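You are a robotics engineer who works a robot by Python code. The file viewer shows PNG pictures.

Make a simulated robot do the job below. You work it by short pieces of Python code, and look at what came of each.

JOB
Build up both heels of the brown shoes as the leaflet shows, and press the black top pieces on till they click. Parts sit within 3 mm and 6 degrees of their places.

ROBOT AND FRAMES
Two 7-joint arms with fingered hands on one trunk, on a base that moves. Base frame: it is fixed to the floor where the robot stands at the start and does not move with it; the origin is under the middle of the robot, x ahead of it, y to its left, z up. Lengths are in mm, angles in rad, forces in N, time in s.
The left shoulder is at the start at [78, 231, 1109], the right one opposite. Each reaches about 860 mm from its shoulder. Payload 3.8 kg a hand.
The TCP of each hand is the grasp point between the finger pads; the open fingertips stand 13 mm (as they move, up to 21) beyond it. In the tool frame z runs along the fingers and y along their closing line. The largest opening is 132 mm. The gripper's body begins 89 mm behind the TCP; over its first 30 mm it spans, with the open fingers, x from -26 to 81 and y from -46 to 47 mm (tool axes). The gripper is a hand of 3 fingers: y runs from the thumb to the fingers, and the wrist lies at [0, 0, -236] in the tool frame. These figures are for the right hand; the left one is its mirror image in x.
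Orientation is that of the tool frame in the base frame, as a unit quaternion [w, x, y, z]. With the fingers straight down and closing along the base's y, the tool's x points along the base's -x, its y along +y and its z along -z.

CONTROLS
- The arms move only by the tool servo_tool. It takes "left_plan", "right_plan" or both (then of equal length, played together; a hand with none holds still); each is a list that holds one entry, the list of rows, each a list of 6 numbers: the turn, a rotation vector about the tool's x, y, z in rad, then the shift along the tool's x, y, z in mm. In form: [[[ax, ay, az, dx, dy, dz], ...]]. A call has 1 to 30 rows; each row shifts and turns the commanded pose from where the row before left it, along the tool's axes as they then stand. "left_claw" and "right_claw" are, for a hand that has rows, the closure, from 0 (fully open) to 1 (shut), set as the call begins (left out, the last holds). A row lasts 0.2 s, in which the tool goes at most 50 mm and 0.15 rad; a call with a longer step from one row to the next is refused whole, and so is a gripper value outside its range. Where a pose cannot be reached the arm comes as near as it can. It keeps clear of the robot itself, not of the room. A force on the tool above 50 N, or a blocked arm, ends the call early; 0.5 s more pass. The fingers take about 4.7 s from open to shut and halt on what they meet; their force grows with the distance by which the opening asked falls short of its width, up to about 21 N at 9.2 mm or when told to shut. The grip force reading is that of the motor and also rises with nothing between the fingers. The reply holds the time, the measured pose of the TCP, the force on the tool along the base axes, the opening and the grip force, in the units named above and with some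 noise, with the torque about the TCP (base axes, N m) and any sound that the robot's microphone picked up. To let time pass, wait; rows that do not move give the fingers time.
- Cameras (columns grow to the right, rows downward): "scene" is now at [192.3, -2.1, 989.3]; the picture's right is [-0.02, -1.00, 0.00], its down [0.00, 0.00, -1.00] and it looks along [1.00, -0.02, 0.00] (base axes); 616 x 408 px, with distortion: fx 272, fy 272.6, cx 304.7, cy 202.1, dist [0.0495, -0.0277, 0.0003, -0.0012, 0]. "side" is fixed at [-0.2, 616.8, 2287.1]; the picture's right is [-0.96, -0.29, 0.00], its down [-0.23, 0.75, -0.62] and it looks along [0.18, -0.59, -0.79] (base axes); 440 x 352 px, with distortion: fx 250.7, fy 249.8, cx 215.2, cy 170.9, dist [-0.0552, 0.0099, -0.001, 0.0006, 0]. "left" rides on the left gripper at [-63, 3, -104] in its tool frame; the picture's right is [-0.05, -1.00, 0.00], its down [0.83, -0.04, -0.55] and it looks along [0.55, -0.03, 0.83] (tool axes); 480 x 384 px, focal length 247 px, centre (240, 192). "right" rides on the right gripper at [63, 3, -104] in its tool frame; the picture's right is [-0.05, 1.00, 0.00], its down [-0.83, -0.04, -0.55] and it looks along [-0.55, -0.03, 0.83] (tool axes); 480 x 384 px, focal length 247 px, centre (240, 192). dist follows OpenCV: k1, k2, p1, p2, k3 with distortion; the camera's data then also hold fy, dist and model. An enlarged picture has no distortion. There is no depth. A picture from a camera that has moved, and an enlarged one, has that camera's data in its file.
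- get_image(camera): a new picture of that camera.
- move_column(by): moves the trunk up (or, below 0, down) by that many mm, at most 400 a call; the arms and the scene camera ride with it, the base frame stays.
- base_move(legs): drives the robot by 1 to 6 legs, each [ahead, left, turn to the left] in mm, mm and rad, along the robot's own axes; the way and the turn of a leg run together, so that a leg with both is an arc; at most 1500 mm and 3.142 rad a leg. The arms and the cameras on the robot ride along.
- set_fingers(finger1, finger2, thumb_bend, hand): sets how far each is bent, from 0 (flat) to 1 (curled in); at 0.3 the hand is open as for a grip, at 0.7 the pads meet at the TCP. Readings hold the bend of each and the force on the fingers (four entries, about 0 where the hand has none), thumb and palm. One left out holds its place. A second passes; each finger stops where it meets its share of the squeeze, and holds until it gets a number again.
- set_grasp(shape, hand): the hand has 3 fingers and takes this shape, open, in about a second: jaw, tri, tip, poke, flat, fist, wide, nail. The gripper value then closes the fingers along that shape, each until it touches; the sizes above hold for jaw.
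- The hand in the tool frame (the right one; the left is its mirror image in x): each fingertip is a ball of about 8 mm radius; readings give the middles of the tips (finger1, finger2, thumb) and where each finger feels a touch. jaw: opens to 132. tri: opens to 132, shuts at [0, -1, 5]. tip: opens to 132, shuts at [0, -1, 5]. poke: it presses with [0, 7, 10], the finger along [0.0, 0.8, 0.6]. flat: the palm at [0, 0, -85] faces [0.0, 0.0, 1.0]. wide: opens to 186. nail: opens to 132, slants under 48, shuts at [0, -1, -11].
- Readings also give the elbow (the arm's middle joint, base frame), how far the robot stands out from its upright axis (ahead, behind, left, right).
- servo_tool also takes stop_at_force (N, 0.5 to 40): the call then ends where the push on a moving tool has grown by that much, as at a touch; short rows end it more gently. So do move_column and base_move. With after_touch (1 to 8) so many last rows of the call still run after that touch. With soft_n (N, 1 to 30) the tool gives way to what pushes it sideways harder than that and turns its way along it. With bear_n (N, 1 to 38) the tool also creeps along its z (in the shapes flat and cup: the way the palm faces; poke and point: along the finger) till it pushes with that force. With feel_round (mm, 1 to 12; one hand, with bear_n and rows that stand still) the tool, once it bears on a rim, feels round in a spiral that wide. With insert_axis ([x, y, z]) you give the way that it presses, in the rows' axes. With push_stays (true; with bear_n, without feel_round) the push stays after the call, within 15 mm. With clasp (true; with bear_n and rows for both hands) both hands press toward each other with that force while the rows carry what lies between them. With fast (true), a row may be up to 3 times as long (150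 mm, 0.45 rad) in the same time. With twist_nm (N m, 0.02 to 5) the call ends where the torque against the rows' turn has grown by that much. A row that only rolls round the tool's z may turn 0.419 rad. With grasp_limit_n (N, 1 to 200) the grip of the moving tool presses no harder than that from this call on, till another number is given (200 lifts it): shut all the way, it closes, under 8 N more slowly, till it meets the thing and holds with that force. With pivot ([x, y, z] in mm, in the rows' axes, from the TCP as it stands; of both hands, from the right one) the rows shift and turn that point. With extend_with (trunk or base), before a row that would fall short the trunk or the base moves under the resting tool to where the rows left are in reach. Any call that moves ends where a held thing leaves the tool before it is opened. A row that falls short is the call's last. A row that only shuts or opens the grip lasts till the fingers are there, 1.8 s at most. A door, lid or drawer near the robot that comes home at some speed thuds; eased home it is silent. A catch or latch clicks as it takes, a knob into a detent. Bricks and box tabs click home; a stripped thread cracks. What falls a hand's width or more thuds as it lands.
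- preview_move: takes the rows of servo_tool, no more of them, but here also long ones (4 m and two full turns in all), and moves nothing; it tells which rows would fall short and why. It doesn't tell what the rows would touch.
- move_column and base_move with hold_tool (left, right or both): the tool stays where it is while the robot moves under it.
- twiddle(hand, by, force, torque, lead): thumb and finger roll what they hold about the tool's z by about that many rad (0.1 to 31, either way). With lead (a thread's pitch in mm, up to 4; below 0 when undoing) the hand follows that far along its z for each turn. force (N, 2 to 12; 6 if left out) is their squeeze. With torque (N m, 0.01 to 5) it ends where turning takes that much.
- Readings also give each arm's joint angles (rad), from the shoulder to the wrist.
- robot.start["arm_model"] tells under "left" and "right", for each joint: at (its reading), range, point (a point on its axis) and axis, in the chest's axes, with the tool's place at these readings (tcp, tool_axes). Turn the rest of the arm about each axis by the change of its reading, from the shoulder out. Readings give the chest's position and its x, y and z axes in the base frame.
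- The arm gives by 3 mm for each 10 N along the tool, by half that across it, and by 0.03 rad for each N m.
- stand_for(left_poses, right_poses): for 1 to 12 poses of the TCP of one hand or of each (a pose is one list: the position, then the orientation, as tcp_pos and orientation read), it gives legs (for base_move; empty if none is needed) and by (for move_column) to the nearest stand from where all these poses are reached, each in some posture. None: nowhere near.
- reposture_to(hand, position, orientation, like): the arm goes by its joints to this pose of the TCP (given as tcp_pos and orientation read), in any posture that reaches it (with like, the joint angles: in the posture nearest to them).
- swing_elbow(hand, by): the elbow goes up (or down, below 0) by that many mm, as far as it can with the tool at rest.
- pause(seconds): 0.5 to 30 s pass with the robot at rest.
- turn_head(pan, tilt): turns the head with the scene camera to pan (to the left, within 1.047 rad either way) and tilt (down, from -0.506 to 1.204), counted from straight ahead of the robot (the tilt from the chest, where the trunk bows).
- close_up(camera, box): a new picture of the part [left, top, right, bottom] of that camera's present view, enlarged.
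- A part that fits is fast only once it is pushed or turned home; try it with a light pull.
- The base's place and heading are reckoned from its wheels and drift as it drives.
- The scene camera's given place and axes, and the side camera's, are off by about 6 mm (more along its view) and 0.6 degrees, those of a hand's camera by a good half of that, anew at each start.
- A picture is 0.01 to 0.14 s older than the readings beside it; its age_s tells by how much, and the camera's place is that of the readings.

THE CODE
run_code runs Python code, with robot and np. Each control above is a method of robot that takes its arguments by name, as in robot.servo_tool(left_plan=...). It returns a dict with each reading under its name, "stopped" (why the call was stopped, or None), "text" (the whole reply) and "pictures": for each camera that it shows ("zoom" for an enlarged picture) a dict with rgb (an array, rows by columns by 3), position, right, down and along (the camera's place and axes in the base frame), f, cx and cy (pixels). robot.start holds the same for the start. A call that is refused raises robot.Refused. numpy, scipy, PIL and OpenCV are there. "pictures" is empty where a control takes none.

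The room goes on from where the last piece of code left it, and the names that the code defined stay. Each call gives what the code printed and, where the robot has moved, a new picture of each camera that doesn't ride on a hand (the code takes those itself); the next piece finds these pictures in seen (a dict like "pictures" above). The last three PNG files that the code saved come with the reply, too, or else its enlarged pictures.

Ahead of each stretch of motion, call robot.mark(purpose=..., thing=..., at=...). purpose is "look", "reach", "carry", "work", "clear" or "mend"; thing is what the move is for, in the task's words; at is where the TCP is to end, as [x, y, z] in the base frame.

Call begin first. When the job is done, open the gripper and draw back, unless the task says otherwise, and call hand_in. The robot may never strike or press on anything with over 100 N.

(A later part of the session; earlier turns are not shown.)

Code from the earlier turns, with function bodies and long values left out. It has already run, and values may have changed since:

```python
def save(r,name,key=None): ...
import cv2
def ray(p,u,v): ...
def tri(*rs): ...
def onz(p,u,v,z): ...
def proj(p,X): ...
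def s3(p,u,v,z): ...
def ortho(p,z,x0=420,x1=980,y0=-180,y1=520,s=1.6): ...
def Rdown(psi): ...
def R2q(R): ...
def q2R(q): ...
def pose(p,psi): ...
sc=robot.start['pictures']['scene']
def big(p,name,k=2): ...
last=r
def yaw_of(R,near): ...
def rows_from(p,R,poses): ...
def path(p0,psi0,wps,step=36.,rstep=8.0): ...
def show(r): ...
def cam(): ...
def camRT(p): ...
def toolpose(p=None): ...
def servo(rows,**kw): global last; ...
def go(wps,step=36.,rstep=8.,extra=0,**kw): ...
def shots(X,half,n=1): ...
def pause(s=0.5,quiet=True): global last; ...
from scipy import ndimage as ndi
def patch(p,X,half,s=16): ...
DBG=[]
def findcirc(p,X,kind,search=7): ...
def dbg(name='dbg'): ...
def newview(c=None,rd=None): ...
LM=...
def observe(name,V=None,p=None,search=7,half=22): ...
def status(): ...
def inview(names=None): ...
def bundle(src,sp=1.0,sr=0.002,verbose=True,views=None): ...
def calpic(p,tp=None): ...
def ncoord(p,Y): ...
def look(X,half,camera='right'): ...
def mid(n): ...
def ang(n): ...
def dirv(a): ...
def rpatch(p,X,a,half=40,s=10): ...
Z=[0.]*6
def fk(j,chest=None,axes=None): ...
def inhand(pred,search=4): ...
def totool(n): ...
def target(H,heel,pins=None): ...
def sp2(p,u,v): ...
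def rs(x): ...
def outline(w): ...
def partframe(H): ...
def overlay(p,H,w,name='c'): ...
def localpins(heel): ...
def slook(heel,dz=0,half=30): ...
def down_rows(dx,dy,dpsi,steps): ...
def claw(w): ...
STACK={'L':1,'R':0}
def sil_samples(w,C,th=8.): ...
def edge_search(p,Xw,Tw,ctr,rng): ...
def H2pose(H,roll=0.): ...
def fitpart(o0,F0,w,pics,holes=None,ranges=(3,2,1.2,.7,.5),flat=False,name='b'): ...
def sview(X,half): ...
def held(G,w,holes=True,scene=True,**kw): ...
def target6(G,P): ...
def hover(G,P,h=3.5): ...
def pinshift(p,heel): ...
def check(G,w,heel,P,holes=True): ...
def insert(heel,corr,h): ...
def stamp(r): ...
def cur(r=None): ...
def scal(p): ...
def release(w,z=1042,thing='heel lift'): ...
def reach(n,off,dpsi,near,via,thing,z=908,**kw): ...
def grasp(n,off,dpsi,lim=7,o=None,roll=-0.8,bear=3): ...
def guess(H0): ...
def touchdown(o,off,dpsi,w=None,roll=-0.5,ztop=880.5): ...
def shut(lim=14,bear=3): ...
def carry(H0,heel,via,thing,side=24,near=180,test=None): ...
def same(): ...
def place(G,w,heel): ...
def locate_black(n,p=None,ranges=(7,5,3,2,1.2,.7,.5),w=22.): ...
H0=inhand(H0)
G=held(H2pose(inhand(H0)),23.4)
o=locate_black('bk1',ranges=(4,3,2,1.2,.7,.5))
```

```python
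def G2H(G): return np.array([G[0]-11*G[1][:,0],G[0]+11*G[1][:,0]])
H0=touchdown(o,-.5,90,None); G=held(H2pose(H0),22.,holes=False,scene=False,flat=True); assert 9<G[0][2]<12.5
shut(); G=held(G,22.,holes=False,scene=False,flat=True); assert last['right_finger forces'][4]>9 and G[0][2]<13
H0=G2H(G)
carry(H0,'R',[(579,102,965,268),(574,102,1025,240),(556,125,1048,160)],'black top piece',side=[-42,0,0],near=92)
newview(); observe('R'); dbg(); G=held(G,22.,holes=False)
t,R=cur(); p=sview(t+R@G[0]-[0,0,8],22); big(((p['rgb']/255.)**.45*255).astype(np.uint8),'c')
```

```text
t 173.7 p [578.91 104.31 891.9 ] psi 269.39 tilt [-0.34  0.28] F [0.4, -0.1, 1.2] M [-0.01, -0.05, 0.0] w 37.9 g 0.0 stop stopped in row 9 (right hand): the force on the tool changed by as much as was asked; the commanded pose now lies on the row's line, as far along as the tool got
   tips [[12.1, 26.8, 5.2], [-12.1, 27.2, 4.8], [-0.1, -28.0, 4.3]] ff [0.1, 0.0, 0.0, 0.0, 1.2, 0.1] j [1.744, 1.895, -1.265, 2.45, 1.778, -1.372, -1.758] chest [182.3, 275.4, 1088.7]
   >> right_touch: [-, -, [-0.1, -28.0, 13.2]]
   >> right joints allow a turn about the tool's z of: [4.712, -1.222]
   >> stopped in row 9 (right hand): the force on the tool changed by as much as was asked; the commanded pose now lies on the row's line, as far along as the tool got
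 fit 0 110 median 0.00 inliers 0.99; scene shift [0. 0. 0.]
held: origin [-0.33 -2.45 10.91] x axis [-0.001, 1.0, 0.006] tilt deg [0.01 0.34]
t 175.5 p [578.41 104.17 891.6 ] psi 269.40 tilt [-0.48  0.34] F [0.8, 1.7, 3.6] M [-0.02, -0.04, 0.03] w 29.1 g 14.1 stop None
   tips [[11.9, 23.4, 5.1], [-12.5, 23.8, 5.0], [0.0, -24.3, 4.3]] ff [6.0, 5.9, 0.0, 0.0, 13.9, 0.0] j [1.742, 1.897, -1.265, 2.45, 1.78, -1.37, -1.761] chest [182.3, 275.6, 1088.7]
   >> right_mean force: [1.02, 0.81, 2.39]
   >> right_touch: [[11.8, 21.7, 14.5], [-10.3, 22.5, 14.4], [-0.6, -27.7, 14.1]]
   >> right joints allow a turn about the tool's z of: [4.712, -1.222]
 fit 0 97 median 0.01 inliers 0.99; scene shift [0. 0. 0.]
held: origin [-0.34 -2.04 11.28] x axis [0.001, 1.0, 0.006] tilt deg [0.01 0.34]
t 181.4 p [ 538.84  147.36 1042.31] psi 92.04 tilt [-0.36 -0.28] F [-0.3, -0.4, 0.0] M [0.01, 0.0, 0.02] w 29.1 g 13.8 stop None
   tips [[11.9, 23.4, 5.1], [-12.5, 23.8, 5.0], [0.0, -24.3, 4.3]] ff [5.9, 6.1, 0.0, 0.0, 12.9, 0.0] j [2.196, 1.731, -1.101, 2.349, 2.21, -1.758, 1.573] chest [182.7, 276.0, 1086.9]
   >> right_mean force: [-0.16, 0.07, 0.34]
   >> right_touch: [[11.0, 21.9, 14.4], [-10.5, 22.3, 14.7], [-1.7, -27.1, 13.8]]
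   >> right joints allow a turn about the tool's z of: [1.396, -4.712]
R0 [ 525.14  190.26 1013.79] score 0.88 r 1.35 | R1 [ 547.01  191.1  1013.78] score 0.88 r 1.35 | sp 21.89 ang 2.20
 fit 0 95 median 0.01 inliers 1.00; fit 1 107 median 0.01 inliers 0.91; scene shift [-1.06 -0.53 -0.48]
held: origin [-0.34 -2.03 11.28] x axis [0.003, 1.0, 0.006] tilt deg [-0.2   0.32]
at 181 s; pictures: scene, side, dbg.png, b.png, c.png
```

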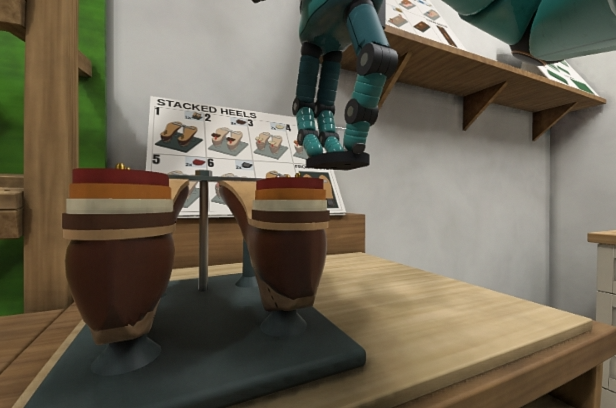

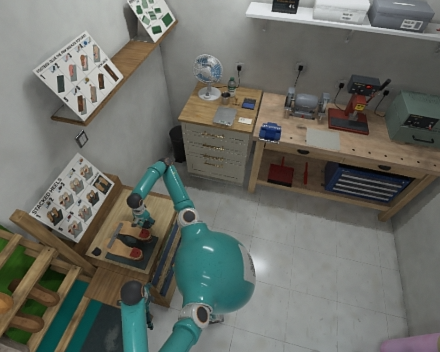

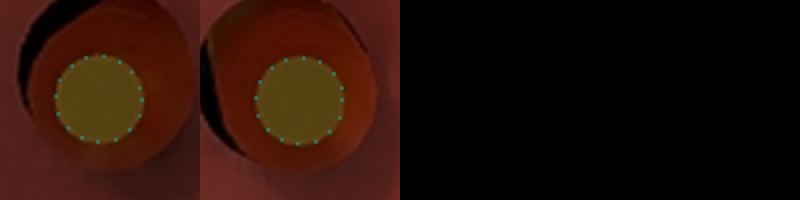

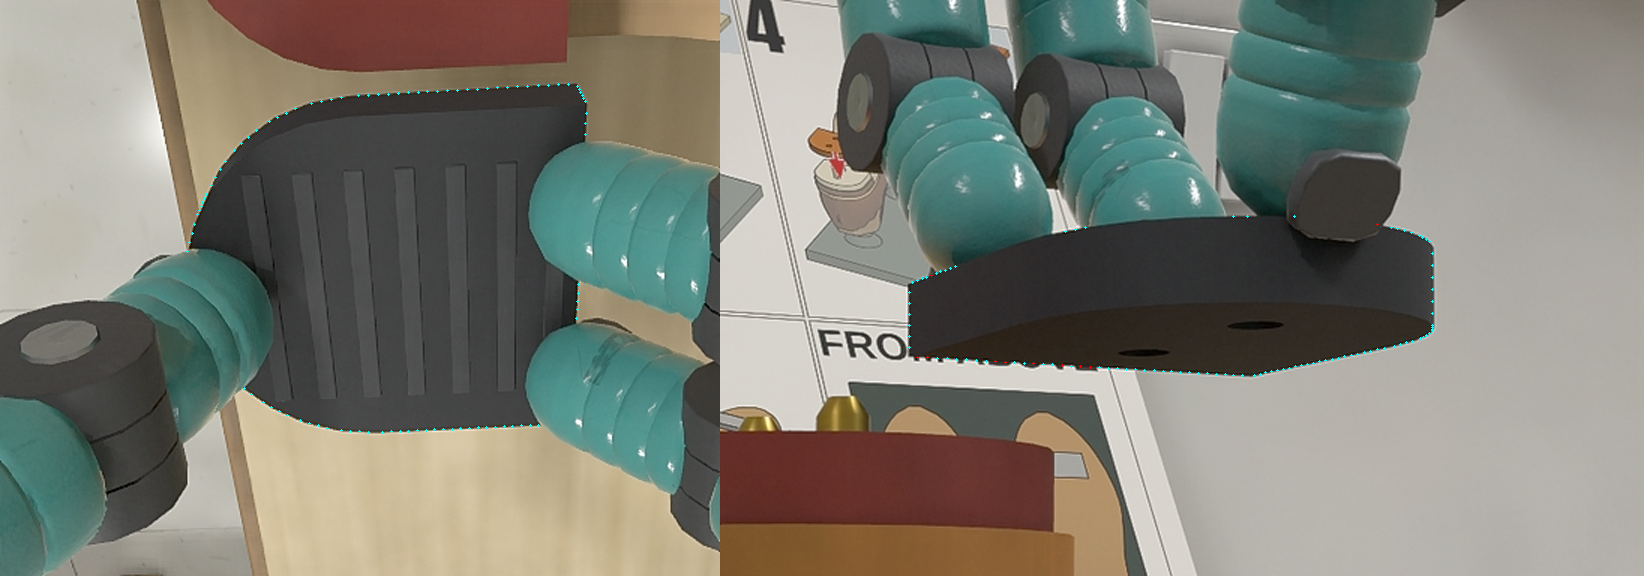

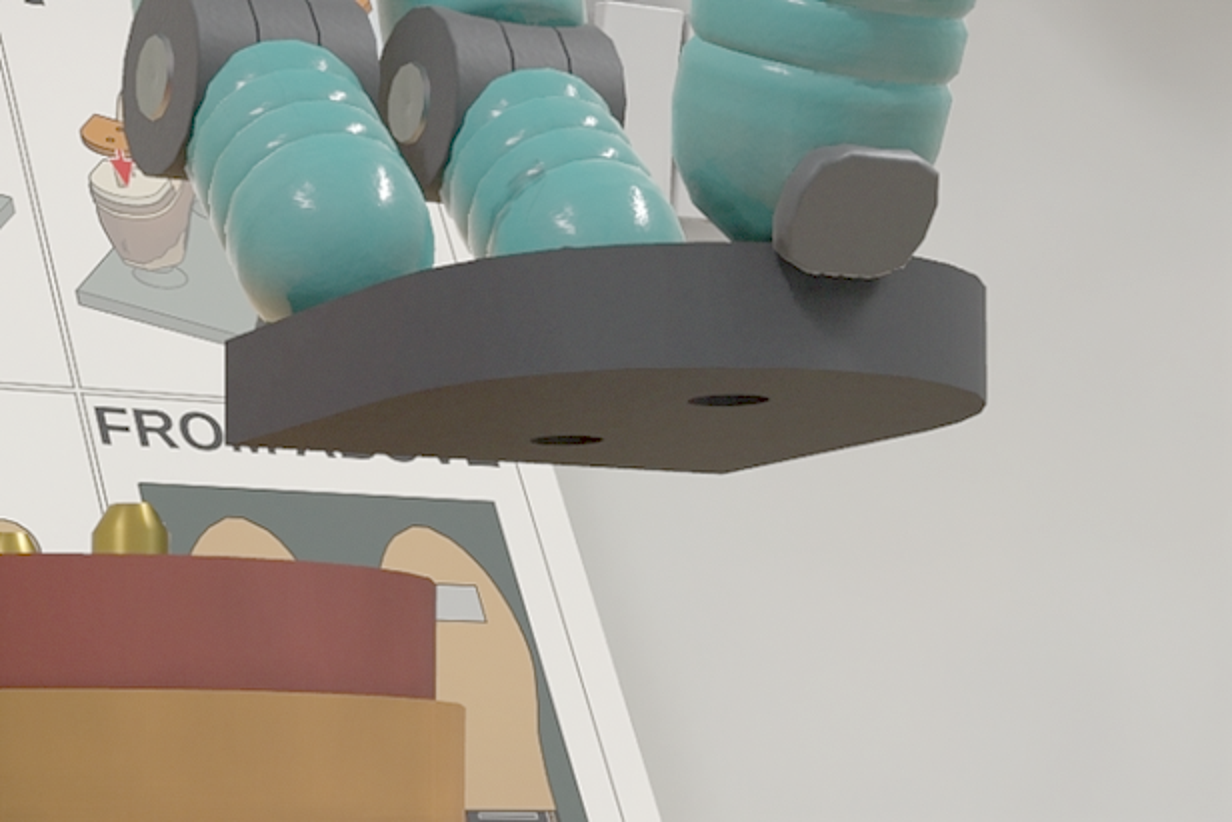

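```python
o2,F2=fitpart(t+R@G[0],R@G[1],22.,[p],ranges=(2,1.2,.7,.5),name='c')
print(proj(p,o2+np.array([[-11,0,-8],[11,0,-8]])@F2.T)*2+.5,'seen (728,400),(566,440)')
def pinshift(p,heel):
    v=mid(heel)-p['position']; v[2]=0; v/=np.linalg.norm(v); l=np.array([-v[1],v[0],0])
    f=np.sqrt(p['rgb'].astype(np.float32)+4); gx=np.linalg.norm(cv2.Sobel(f,cv2.CV_32F,1,0),axis=2)
    ss=np.arange(-1,1.2,.02); sc=[]
    base=np.array([LM[heel+i]+l*e*min(2.5,1.35-z*.575)+[0,0,z] for i,zm in (('0',-3),('1',-1.3)) for e in (-1,1) for z in np.arange(-.2,zm,-.2)])
    for s in ss:
        sc.append(max(np.sqrt(ndi.map_coordinates(gx,proj(p,base+l*s+[0,0,dz]).T[::-1],order=1)).sum() for dz in np.arange(-.8,.81,.1)))
    return ss[np.argmax(sc)],l,v
assert np.abs(proj(p,o2+np.array([[-11,0,-8],[11,0,-8]])@F2.T)*2-[[728,400],[566,440]]).max()<6
Pl=localpins('R'); hover(G,Pl); G,corr,h=check(G,22.,'R',Pl,holes=False); print(np.array(corr),h)
p=sview(mid('R'),22); big(((p['rgb']/255.)**.45*255).astype(np.uint8),'a')
```

```text
fit 0 107 median 0.01 inliers 0.97; scene shift [0. 0. 0.]
[[729.29 399.96]
 [566.64 439.59]] seen (728,400),(566,440)
R0 [ 525.14  190.26 1013.79] score 0.88 r 1.35 | R1 [ 547.01  191.1  1013.78] score 0.89 r 1.35 | sp 21.89 ang 2.20
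local pins - map [-0.35  0.95 -0.64]
t 182.9 p [ 538.9   191.21 1035.68] psi 92.06 tilt [0.26 0.01] F [0.0, -0.1, -0.4] M [-0.03, 0.02, 0.01] w 29.1 g 14.2 stop None
   tips [[11.9, 23.4, 5.1], [-12.5, 23.8, 5.0], [0.0, -24.3, 4.3]] ff [6.1, 6.1, 0.0, 0.0, 12.9, 0.0] j [2.197, 1.566, -1.11, 2.323, 2.161, -1.721, 1.698] chest [182.6, 276.0, 1086.9]
   >> right_mean force: [0.19, -0.22, -0.46]
   >> right_touch: [[12.1, 21.4, 13.7], [-10.8, 21.5, 14.3], [-0.4, -27.5, 14.6]]
   >> right joints allow a turn about the tool's z of: [1.396, -4.887]
 fit 0 95 median 0.02 inliers 1.00; fit 1 108 median 0.01 inliers 0.98; scene shift [-0.96 -0.79 -0.15]
held: origin [-0.33 -2.01 11.23] x axis [0.003, 1.0, 0.005] tilt deg [-0.25  0.31]
 fit 0 107 median 0.01 inliers 0.99; scene shift [0. 0. 0.]
by joints: move [-0.89 -0.23 -3.3 ] across -0.52 along -0.76 turn -0.03 tilt [ 0.05 -0.24]
by head camera: across 0.12 along 1.40 z -2.39 turn 0.19 (pin shift 0.38) tilt [-0.02 -0.2 ]
[-0.68  0.37 -0.03] 3.296152583682783
at 183 s; pictures: scene, side, b.png, c.png, a.png
```

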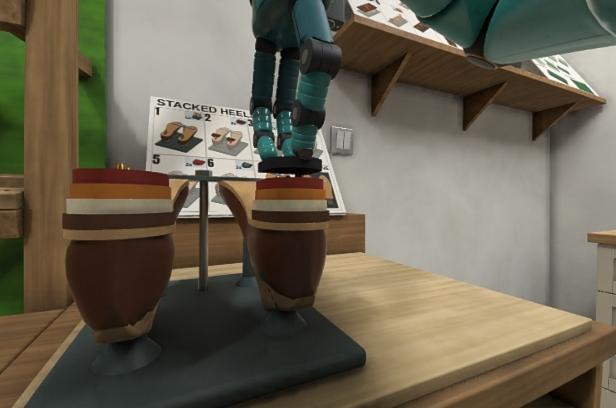

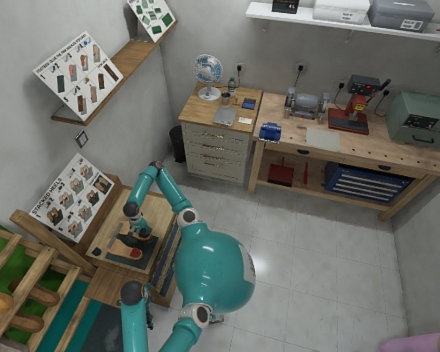

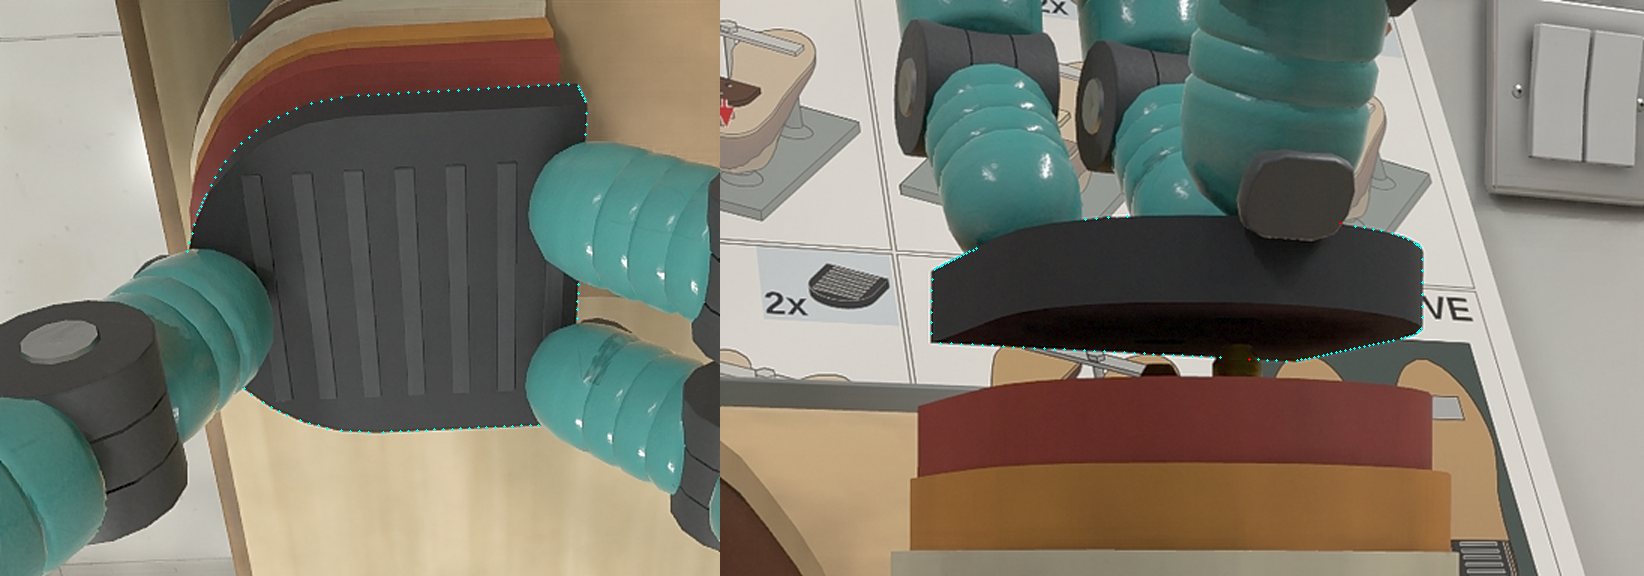

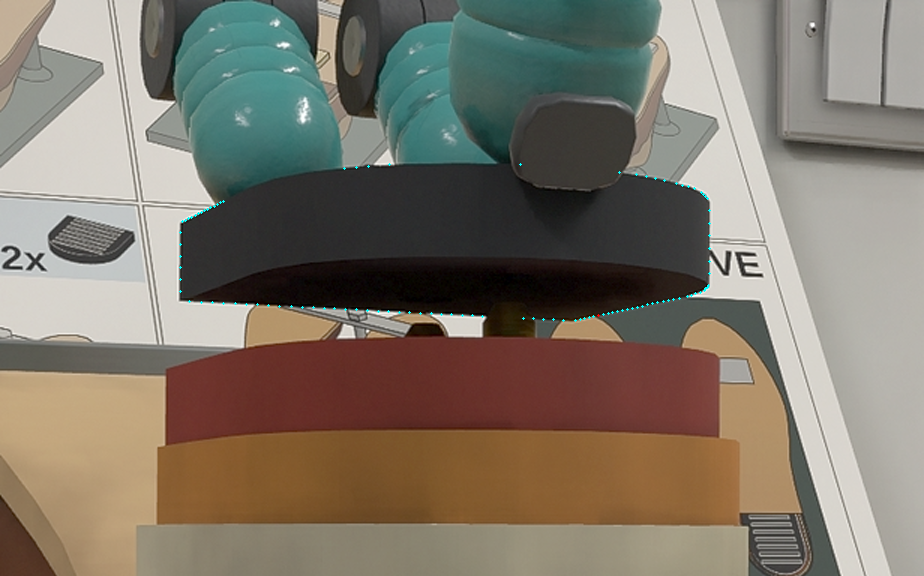

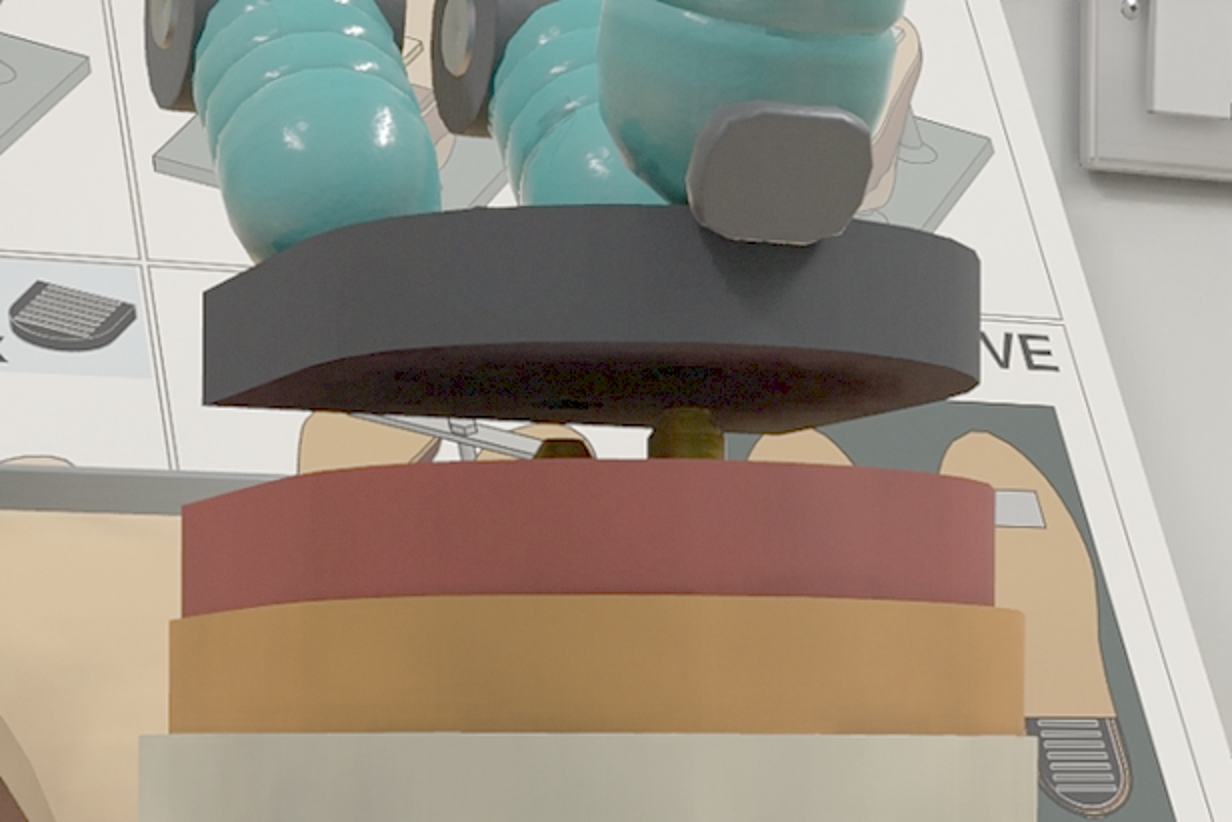

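```python
z0=cur()[0][2]
servo(down_rows(-.5,.3,0,[1,1.5,1.5,1.5,1.5,1.5])+[Z],stop_at_force=6); print('went down',z0-cur()[0][2])
def gap(heel,G):
    t,R=cur(); p=sview(mid(heel),22); big(((p['rgb']/255.)**.45*255).astype(np.uint8),'a'); return p
gap('R',G); big(look(cur()[0]-[0,0,10],36),'b')
```

```text
t 184.5 p [ 538.12  191.66 1029.25] psi 92.16 tilt [ 0.31 -0.04] F [-0.7, 0.7, 2.9] M [-0.01, 0.0, -0.01] w 29.0 g 14.1 stop None
   tips [[11.9, 23.4, 5.1], [-12.5, 23.8, 5.0], [0.0, -24.3, 4.3]] ff [6.0, 6.7, 0.0, 0.0, 14.3, 0.0] j [2.183, 1.567, -1.114, 2.337, 2.147, -1.707, 1.7] chest [182.2, 276.2, 1087.0]
   >> right_touch: [[11.6, 22.5, 14.0], [-10.4, 22.2, 14.0], [-1.5, -26.8, 13.7]]
   >> right joints allow a turn about the tool's z of: [1.222, -4.887]
   >> heard: snap
went down 6.432977278731869
at 185 s; pictures: scene, side, a.png, b.png
```

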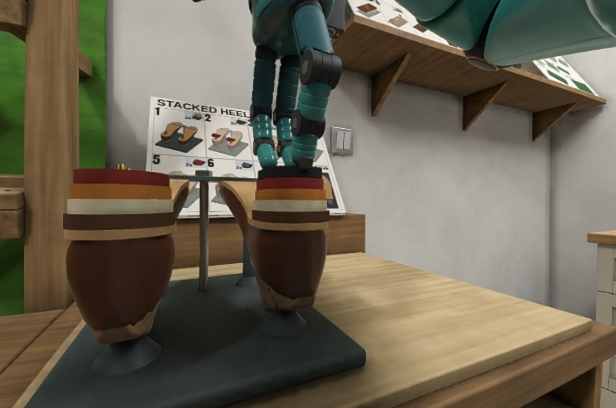

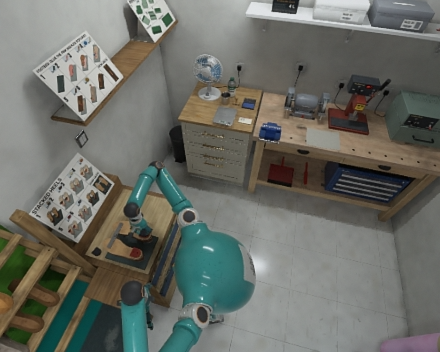

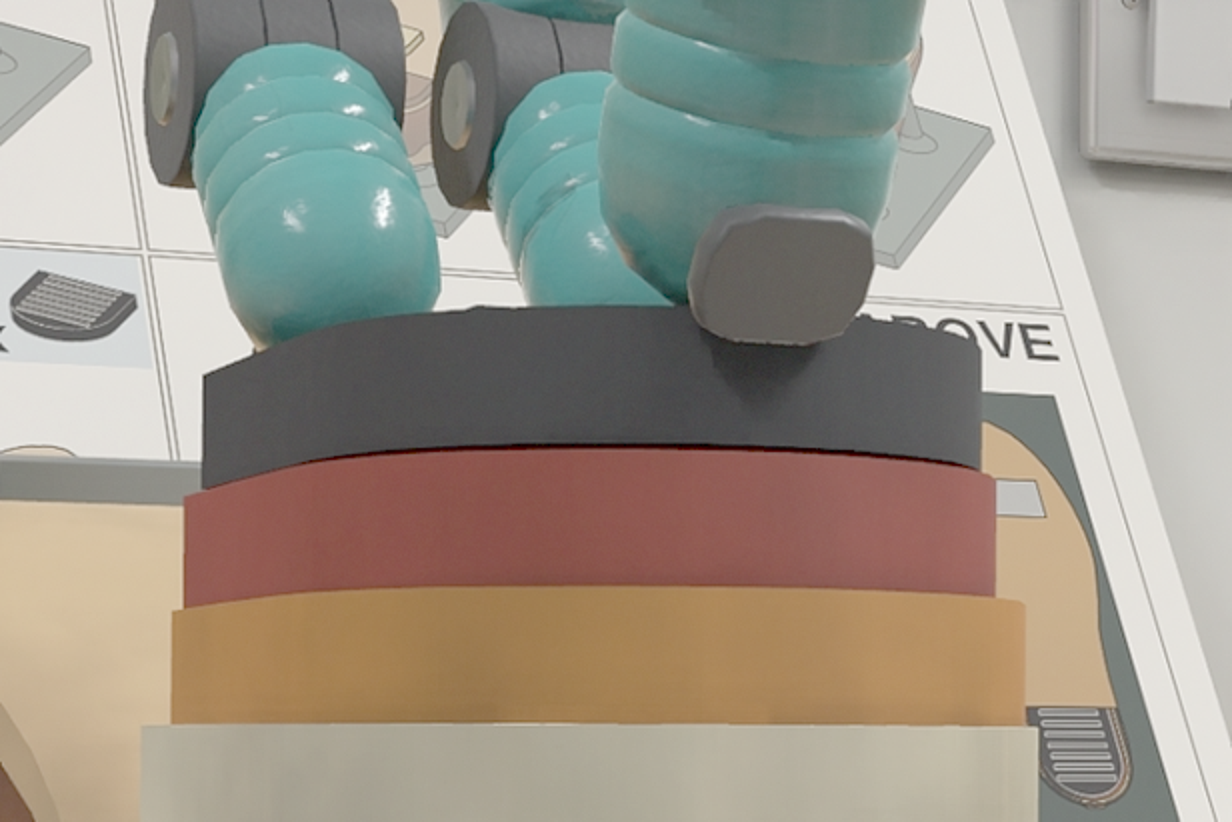

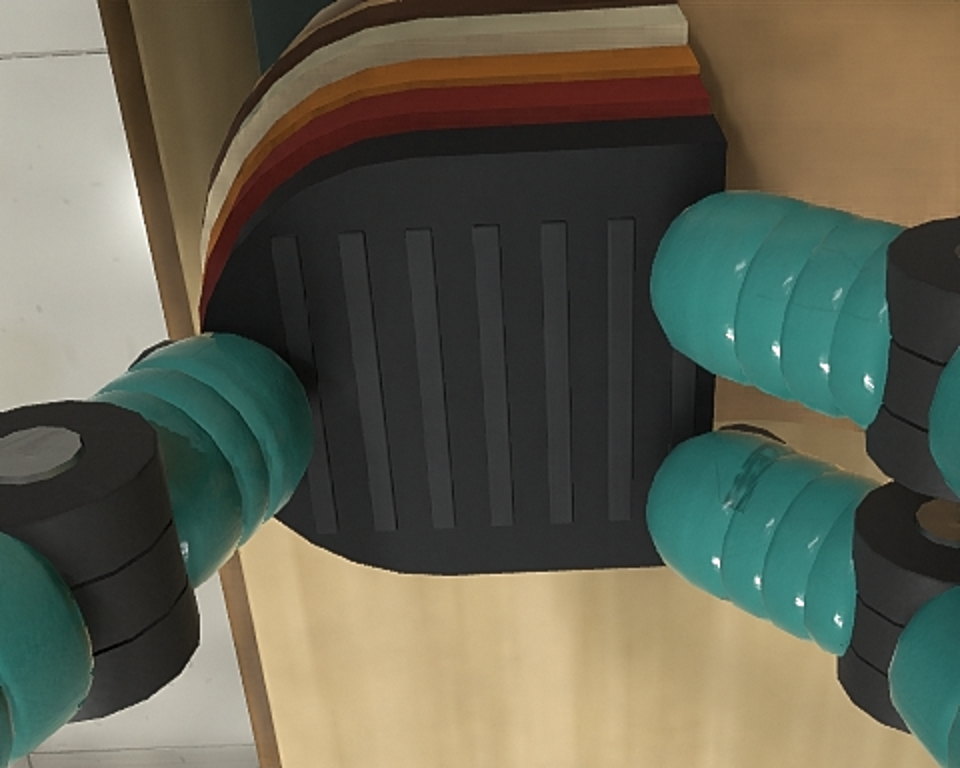

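```python
p0=cur()[0]; robot.mark(purpose='work',thing='black top piece',at=[float(p0[0]),float(p0[1]),float(p0[2]-1)])
servo([Z]*5,bear_n=16); gap('R',G)
```

```text
t 185.7 p [ 537.95  191.22 1028.78] psi 92.12 tilt [0.39 0.07] F [-0.2, -1.2, 15.6] M [-0.03, 0.07, 0.03] w 29.6 g 14.0 stop None
   tips [[11.9, 23.4, 5.1], [-12.5, 23.8, 5.0], [0.0, -24.3, 4.3]] ff [7.6, 8.2, 0.1, 0.1, 17.1, 0.0] j [2.18, 1.569, -1.112, 2.339, 2.145, -1.705, 1.7] chest [182.4, 277.0, 1089.8]
   >> right_mean force: [-1.06, -0.7, 13.71]
   >> right_touch: [[11.9, 21.1, 14.4], [-11.3, 21.6, 13.9], [-0.9, -26.5, 13.9]]
   >> right joints allow a turn about the tool's z of: [1.222, -4.887]
at 186 s; pictures: scene, side, a.png
```

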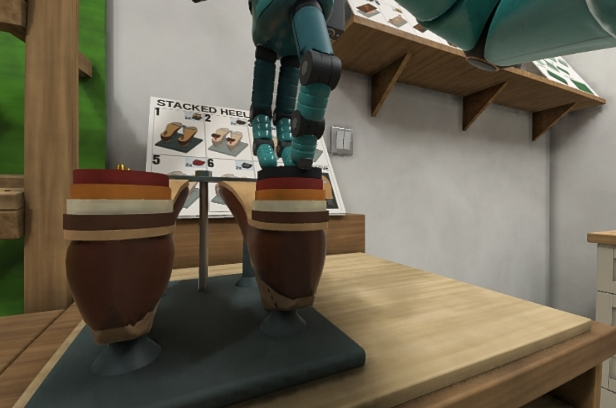

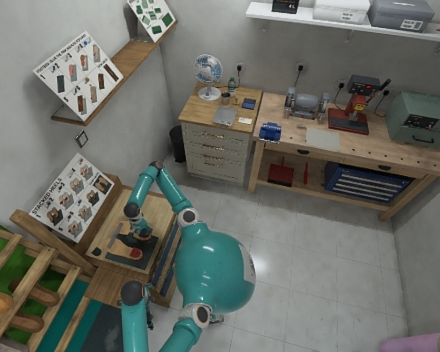

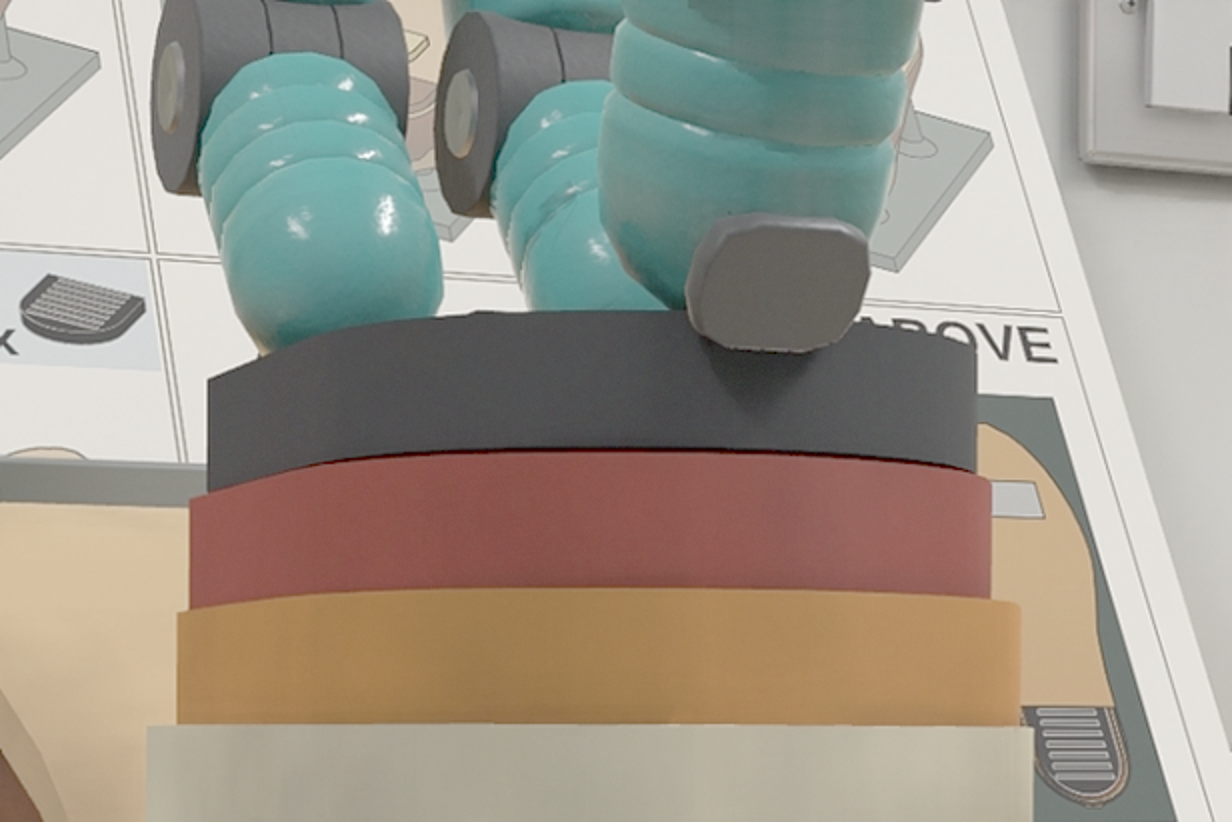

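```python
def pull():
    pause(0.5); f=last['right_force'][2]; print('force at rest',f)
    z0=cur()[0][2]
    for i in range(4):
        d=min(4.5,max(.6,(f+3)*.28))
        servo([[0,0,0,0,0,-d/2]]*2+[Z]*3); f=last['right_mean force'][2]
        if f<-2 or cur()[0][2]-z0>2: break
    print('pull',f,'rose',cur()[0][2]-z0)
pull(); gap('R',G)
```

```text
force at rest 15.7
t 187.3 p [ 537.93  191.6  1029.39] psi 92.19 tilt [0.42 0.04] F [0.3, -0.1, 5.2] M [0.01, 0.02, 0.0] w 29.4 g 14.3 stop None
   tips [[11.9, 23.4, 5.1], [-12.5, 23.8, 5.0], [0.0, -24.3, 4.3]] ff [7.0, 7.4, 0.1, 0.0, 15.1, 0.0] j [2.182, 1.567, -1.11, 2.339, 2.147, -1.707, 1.702] chest [182.9, 277.1, 1089.7]
   >> right_mean force: [0.01, -0.3, 5.01]
   >> right_touch: [[12.0, 22.3, 14.0], [-10.8, 22.4, 14.2], [-1.4, -27.2, 13.8]]
   >> right joints allow a turn about the tool's z of: [1.222, -4.887]
t 188.4 p [ 538.14  191.6  1029.35] psi 92.13 tilt [0.4  0.04] F [-0.2, 1.0, -0.1] M [-0.02, 0.0, -0.04] w 29.4 g 14.1 stop None
   tips [[11.9, 23.4, 5.1], [-12.5, 23.8, 5.0], [0.0, -24.3, 4.3]] ff [6.8, 6.9, 0.0, 0.1, 14.1, 0.0] j [2.182, 1.567, -1.11, 2.339, 2.147, -1.707, 1.703] chest [182.7, 277.6, 1088.5]
   >> right_mean force: [0.33, 0.13, -0.1]
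   >> right_touch: [[11.5, 22.4, 13.1], [-10.9, 22.8, 14.2], [-0.7, -26.8, 13.9]]
   >> right joints allow a turn about the tool's z of: [1.222, -4.887]
t 189.5 p [ 538.28  191.62 1029.46] psi 92.09 tilt [ 0.37 -0.04] F [-1.7, -1.9, -2.5] M [-0.01, 0.01, -0.06] w 29.4 g 14.1 stop None
   tips [[11.9, 23.4, 5.1], [-12.5, 23.8, 5.0], [0.0, -24.3, 4.3]] ff [6.2, 6.1, 0.0, 0.0, 14.0, 0.1] j [2.182, 1.564, -1.11, 2.337, 2.147, -1.709, 1.705] chest [182.6, 277.3, 1088.5]
   >> right_mean force: [-0.86, -2.28, -3.19]
   >> right_touch: [[12.2, 21.8, 13.6], [-10.8, 21.9, 13.9], [-1.8, -26.7, 14.0]]
   >> right joints allow a turn about the tool's z of: [1.222, -4.887]
pull -3.19 rose 0.6720947054766384
at 190 s; pictures: scene, side, a.png
```

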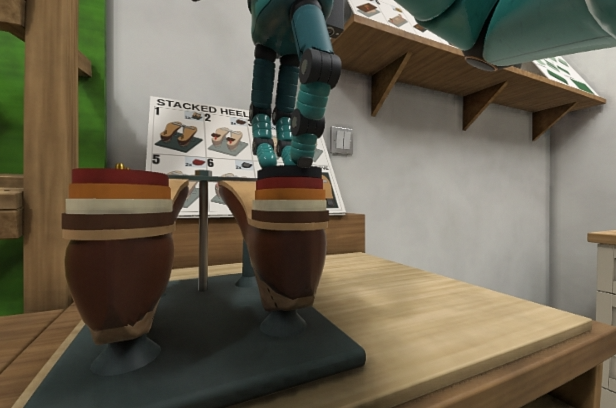

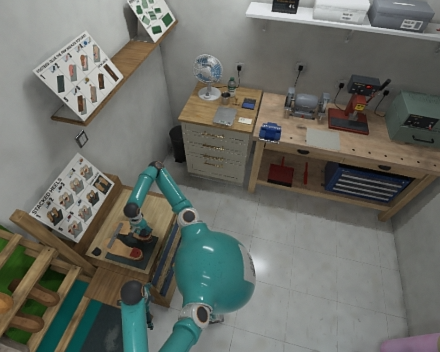

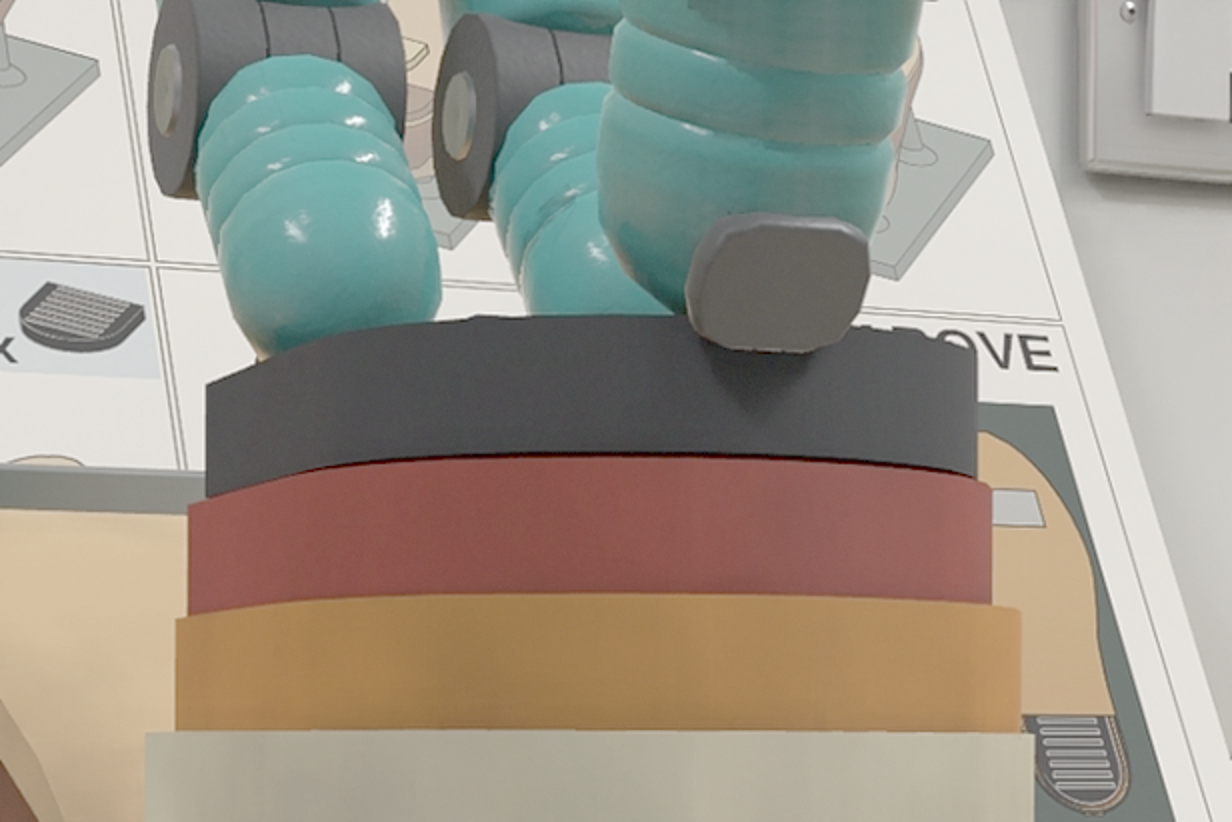

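```python
pr=tri(ray(sc,117,100),ray(seen['scene'],71,55))[0]; print('post right edge',pr,'left',tri(ray(sc,84,100),ray(seen['scene'],24,45))[0])
assert pr[1]>398
STACK['R']=5
release(39,z=1050,thing='black top piece')
reach('bk2',7,180,166,lambda g,a:[(640,245,1062,125),(775,318,1056,160),(g[0]-1,g[1]-1,985,a)],'second black top piece',z=922,right_claw=claw(32.5))
big(cam(),'a'); o=locate_black('bk2',ranges=(4,3,2,1.2,.7,.5),w=22.1)
r=robot.close_up(camera='side',box=[60,200,150,272]); big(r['pictures']['zoom'],'c')
```

```text
post right edge [ 877.84  437.43 1232.39] left [ 822.35  472.97 1212.  ]
t 191.1 p [ 538.03  192.05 1051.02] psi 92.17 tilt [0.3  0.04] F [-0.7, -0.3, 0.8] M [0.01, 0.0, 0.01] w 39.5 g 0.1 stop None
   tips [[12.1, 28.1, 4.4], [-12.0, 28.3, 5.8], [-0.8, -28.7, 4.8]] ff [0.0, 0.0, 0.1, 0.1, 0.0, 0.0] j [2.218, 1.553, -1.084, 2.292, 2.192, -1.758, 1.702] chest [182.6, 277.6, 1088.5]
   >> right joints allow a turn about the tool's z of: [1.396, -4.887]
t 194.3 p [809.06 334.42 925.06] psi 166.58 tilt [ 0.37 -0.01] F [-0.2, 0.4, 0.5] M [0.01, -0.02, 0.0] w 33.4 g 0.0 stop None
   tips [[12.6, 24.3, 5.4], [-12.1, 25.3, 5.3], [0.1, -24.7, 3.6]] ff [0.0, 0.1, 0.0, 0.0, 0.0, 0.0] j [2.007, 0.909, -1.325, 1.121, 1.682, -1.634, -0.272] chest [181.3, 276.3, 1087.3]
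   >> right_mean force: [-0.28, -0.56, -0.45]
   >> right joints allow a turn about the tool's z of: [3.316, -2.618]
aim [810.23 333.72 880.69] 166.49351194720379
 fit 0 129 median 0.01 inliers 0.99; scene shift [0. 0. 0.]
bk2 [802.54 337.94 880.62] -13.567302504620537
at 194 s; pictures: scene, side, a.png, b.png, c.png
```

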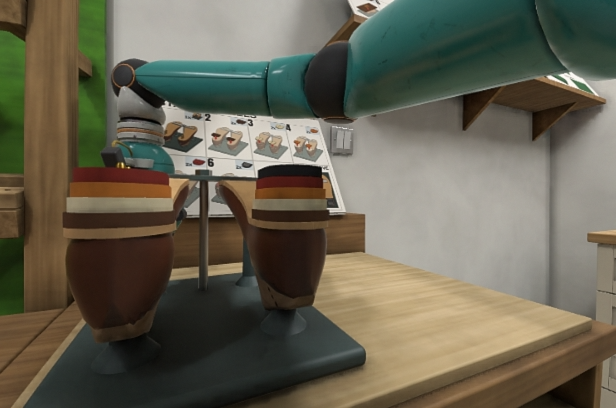

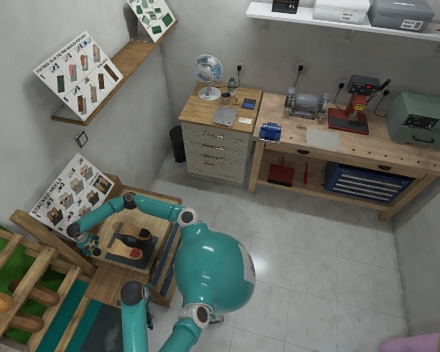

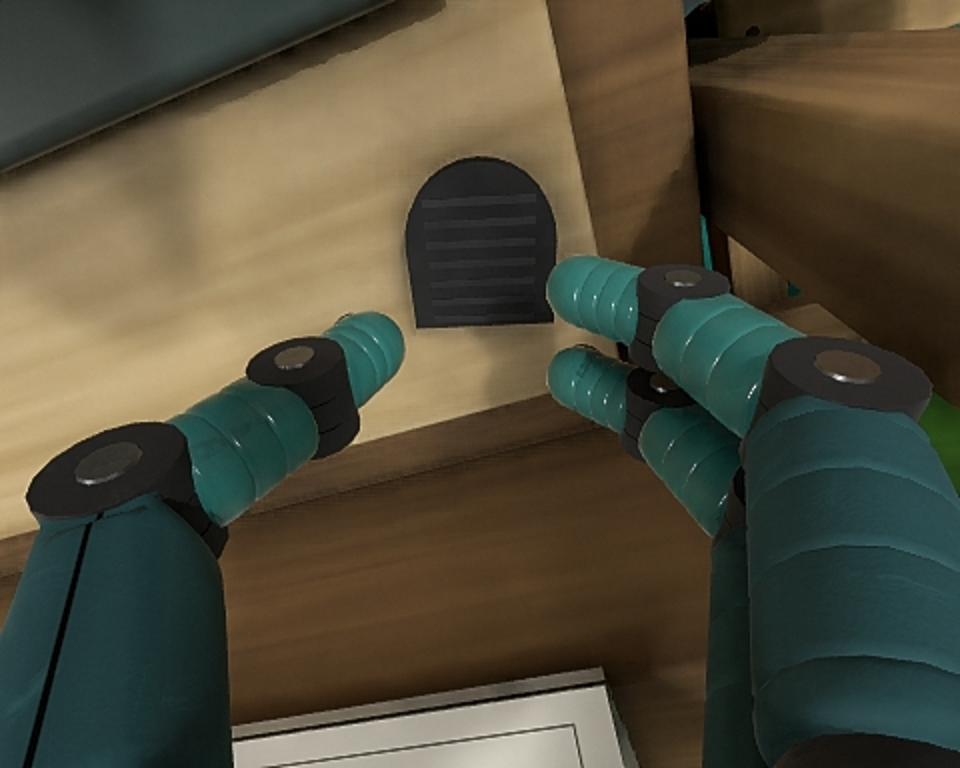

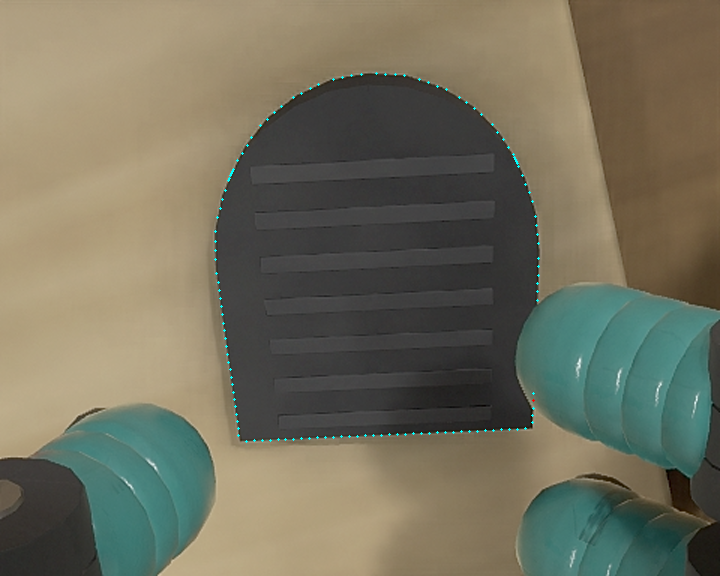

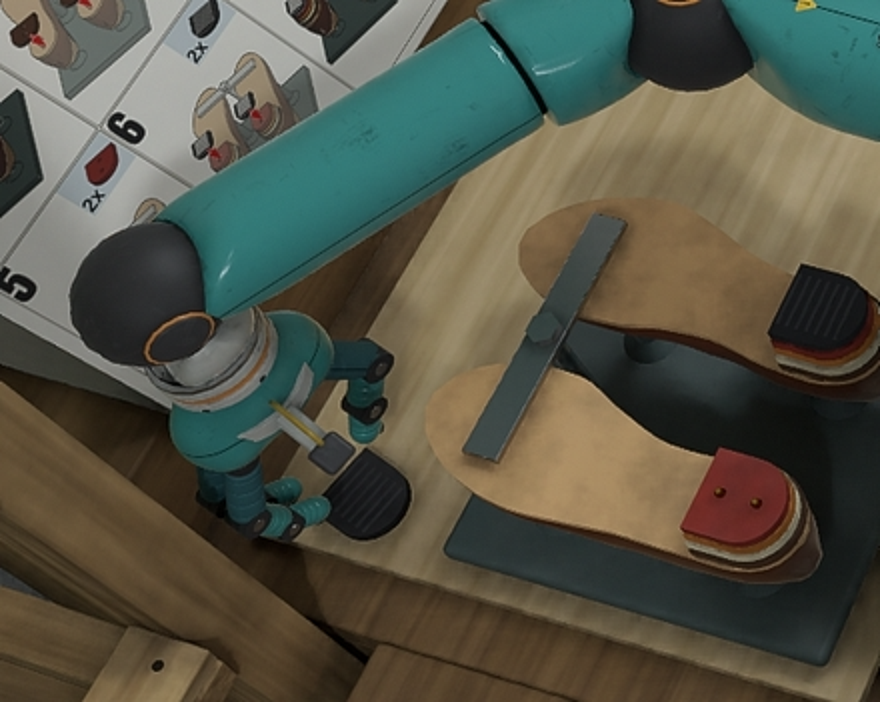

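```python
print(last['right_elbow'])
H0=touchdown(o,7,180,None); G=held(H2pose(H0),22.1,holes=False,scene=False,flat=True); assert 9<G[0][2]<12.7
shut(); G=held(G,22.1,holes=False,scene=False,flat=True); assert last['right_finger forces'][4]>9 and G[0][2]<13
H0=G2H(G)
carry(H0,'L',[(808,337,990,166.5),(775,328,1060,169),(665,298,1062,177)],'second black top piece')
newview(); observe('L'); dbg(); G=held(G,22.1,holes=False)
Pl=localpins('L'); hover(G,Pl); G,corr,h=check(G,22.1,'L',Pl,holes=False); print(np.array(corr),h)
gap('L',G)
```

```text
[635.4, 89.4, 1137.9]
t 197.1 p [810.61 336.99 891.13] psi 166.54 tilt [-0.12  0.13] F [0.4, 0.5, 1.6] M [-0.06, 0.01, 0.0] w 32.2 g 0.1 stop stopped in row 12 (right hand): the force on the tool changed by as much as was asked; the commanded pose now lies on the row's line, as far along as the tool got
   tips [[11.5, 25.2, 4.5], [-12.1, 25.3, 5.3], [0.1, -24.7, 3.6]] ff [0.0, 0.1, 0.1, 0.0, 1.7, 0.0] j [1.95, 0.888, -1.323, 1.112, 1.658, -1.587, -0.276] chest [181.3, 276.2, 1087.3]
   >> right_touch: [-, -, [0.4, -24.0, 12.1]]
   >> right joints allow a turn about the tool's z of: [3.316, -2.618]
   >> stopped in row 12 (right hand): the force on the tool changed by as much as was asked; the commanded pose now lies on the row's line, as far along as the tool got
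 fit 0 105 median 0.02 inliers 0.97; scene shift [0. 0. 0.]
held: origin [ 7.73 -1.63 10.55] x axis [-1.0, -0.0, -0.002] tilt deg [ 0.14 -0.  ]
t 198.8 p [810.92 338.06 892.07] psi 166.74 tilt [-0.22  0.3 ] F [-1.8, -0.2, 2.6] M [0.02, 0.05, -0.02] w 23.6 g 13.7 stop None
   tips [[12.3, 20.6, 6.4], [-11.0, 20.7, 5.7], [0.0, -21.9, 6.0]] ff [8.4, 6.4, 0.1, 0.0, 15.1, 0.0] j [1.951, 0.885, -1.321, 1.105, 1.66, -1.588, -0.283] chest [181.1, 276.2, 1087.3]
   >> right_mean force: [-1.66, -0.08, 2.88]
   >> right_touch: [[8.9, 19.7, 13.8], [-11.0, 19.6, 13.6], [-1.2, -24.5, 14.5]]
   >> right joints allow a turn about the tool's z of: [3.316, -2.618]
 fit 0 95 median 0.02 inliers 0.98; scene shift [0. 0. 0.]
held: origin [ 7.85 -2.09 11.68] x axis [-1.0, 0.003, -0.002] tilt deg [ 0.13 -0.  ]
t 202.5 p [ 575.11  282.34 1040.66] psi 181.67 tilt [-0.08 -0.02] F [0.6, 0.5, 0.4] M [0.01, -0.01, 0.02] w 23.6 g 14.2 stop None
   tips [[12.3, 20.6, 6.4], [-11.0, 20.7, 5.7], [0.0, -21.9, 6.0]] ff [7.2, 6.4, 0.1, 0.0, 13.9, 0.0] j [2.239, 1.253, -1.201, 2.047, 2.051, -1.728, 0.161] chest [181.4, 276.2, 1087.3]
   >> right_mean force: [-0.44, 0.09, 0.1]
   >> right_touch: [[9.1, 19.8, 15.0], [-11.1, 20.6, 14.3], [-0.2, -24.4, 14.7]]
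   >> right joints allow a turn about the tool's z of: [2.967, -3.142]
L0 [ 520.29  301.9  1013.78] score 0.89 r 1.40 | L1 [ 542.16  302.72 1013.78] score 0.87 r 1.35 | sp 21.88 ang 2.14
 fit 0 94 median 0.01 inliers 0.97; fit 1 115 median 0.01 inliers 0.98; scene shift [-0.46 -0.43  0.07]
held: origin [ 7.89 -2.05 11.77] x axis [-1.0, 0.001, -0.013] tilt deg [0.73 0.2 ]
L0 [ 520.29  301.9  1013.78] score 0.89 r 1.35 | L1 [ 542.16  302.72 1013.78] score 0.87 r 1.35 | sp 21.88 ang 2.15
local pins - map [-0.75  0.86 -0.66]
t 204.0 p [ 541.5   303.84 1038.42] psi 182.16 tilt [-0.42  0.15] F [0.1, -0.6, -0.3] M [0.02, -0.01, 0.01] w 23.6 g 13.9 stop None
   tips [[12.3, 20.6, 6.4], [-11.0, 20.7, 5.7], [0.0, -21.9, 6.0]] ff [7.3, 6.4, 0.0, 0.0, 14.0, 0.1] j [2.264, 1.173, -1.19, 2.089, 2.075, -1.696, 0.278] chest [181.5, 276.2, 1087.3]
   >> right_mean force: [0.06, -0.41, 0.35]
   >> right_touch: [[8.3, 20.2, 15.6], [-10.9, 19.8, 14.4], [0.5, -24.7, 15.0]]
   >> right joints allow a turn about the tool's z of: [2.967, -3.316]
 fit 0 95 median 0.09 inliers 0.96; fit 1 111 median 0.00 inliers 0.95; scene shift [-0.12 -0.69 -0.15]
held: origin [ 7.86 -2.05 11.76] x axis [-1.0, -0.001, -0.011] tilt deg [0.63 0.34]
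 fit 0 112 median 0.00 inliers 0.97; scene shift [0. 0. 0.]
by joints: move [-2.38  0.9  -5.58] across 1.33 along -2.17 turn 0.07 tilt [-0.22  0.17]
by head camera: across 1.64 along -1.09 z -4.74 turn -0.02 (pin shift 0.58) tilt [-0.23  0.14]
[-2.44  1.2   0.07] 5.584169170044788
at 204 s; pictures: scene, side, b.png, c.png, a.png
```

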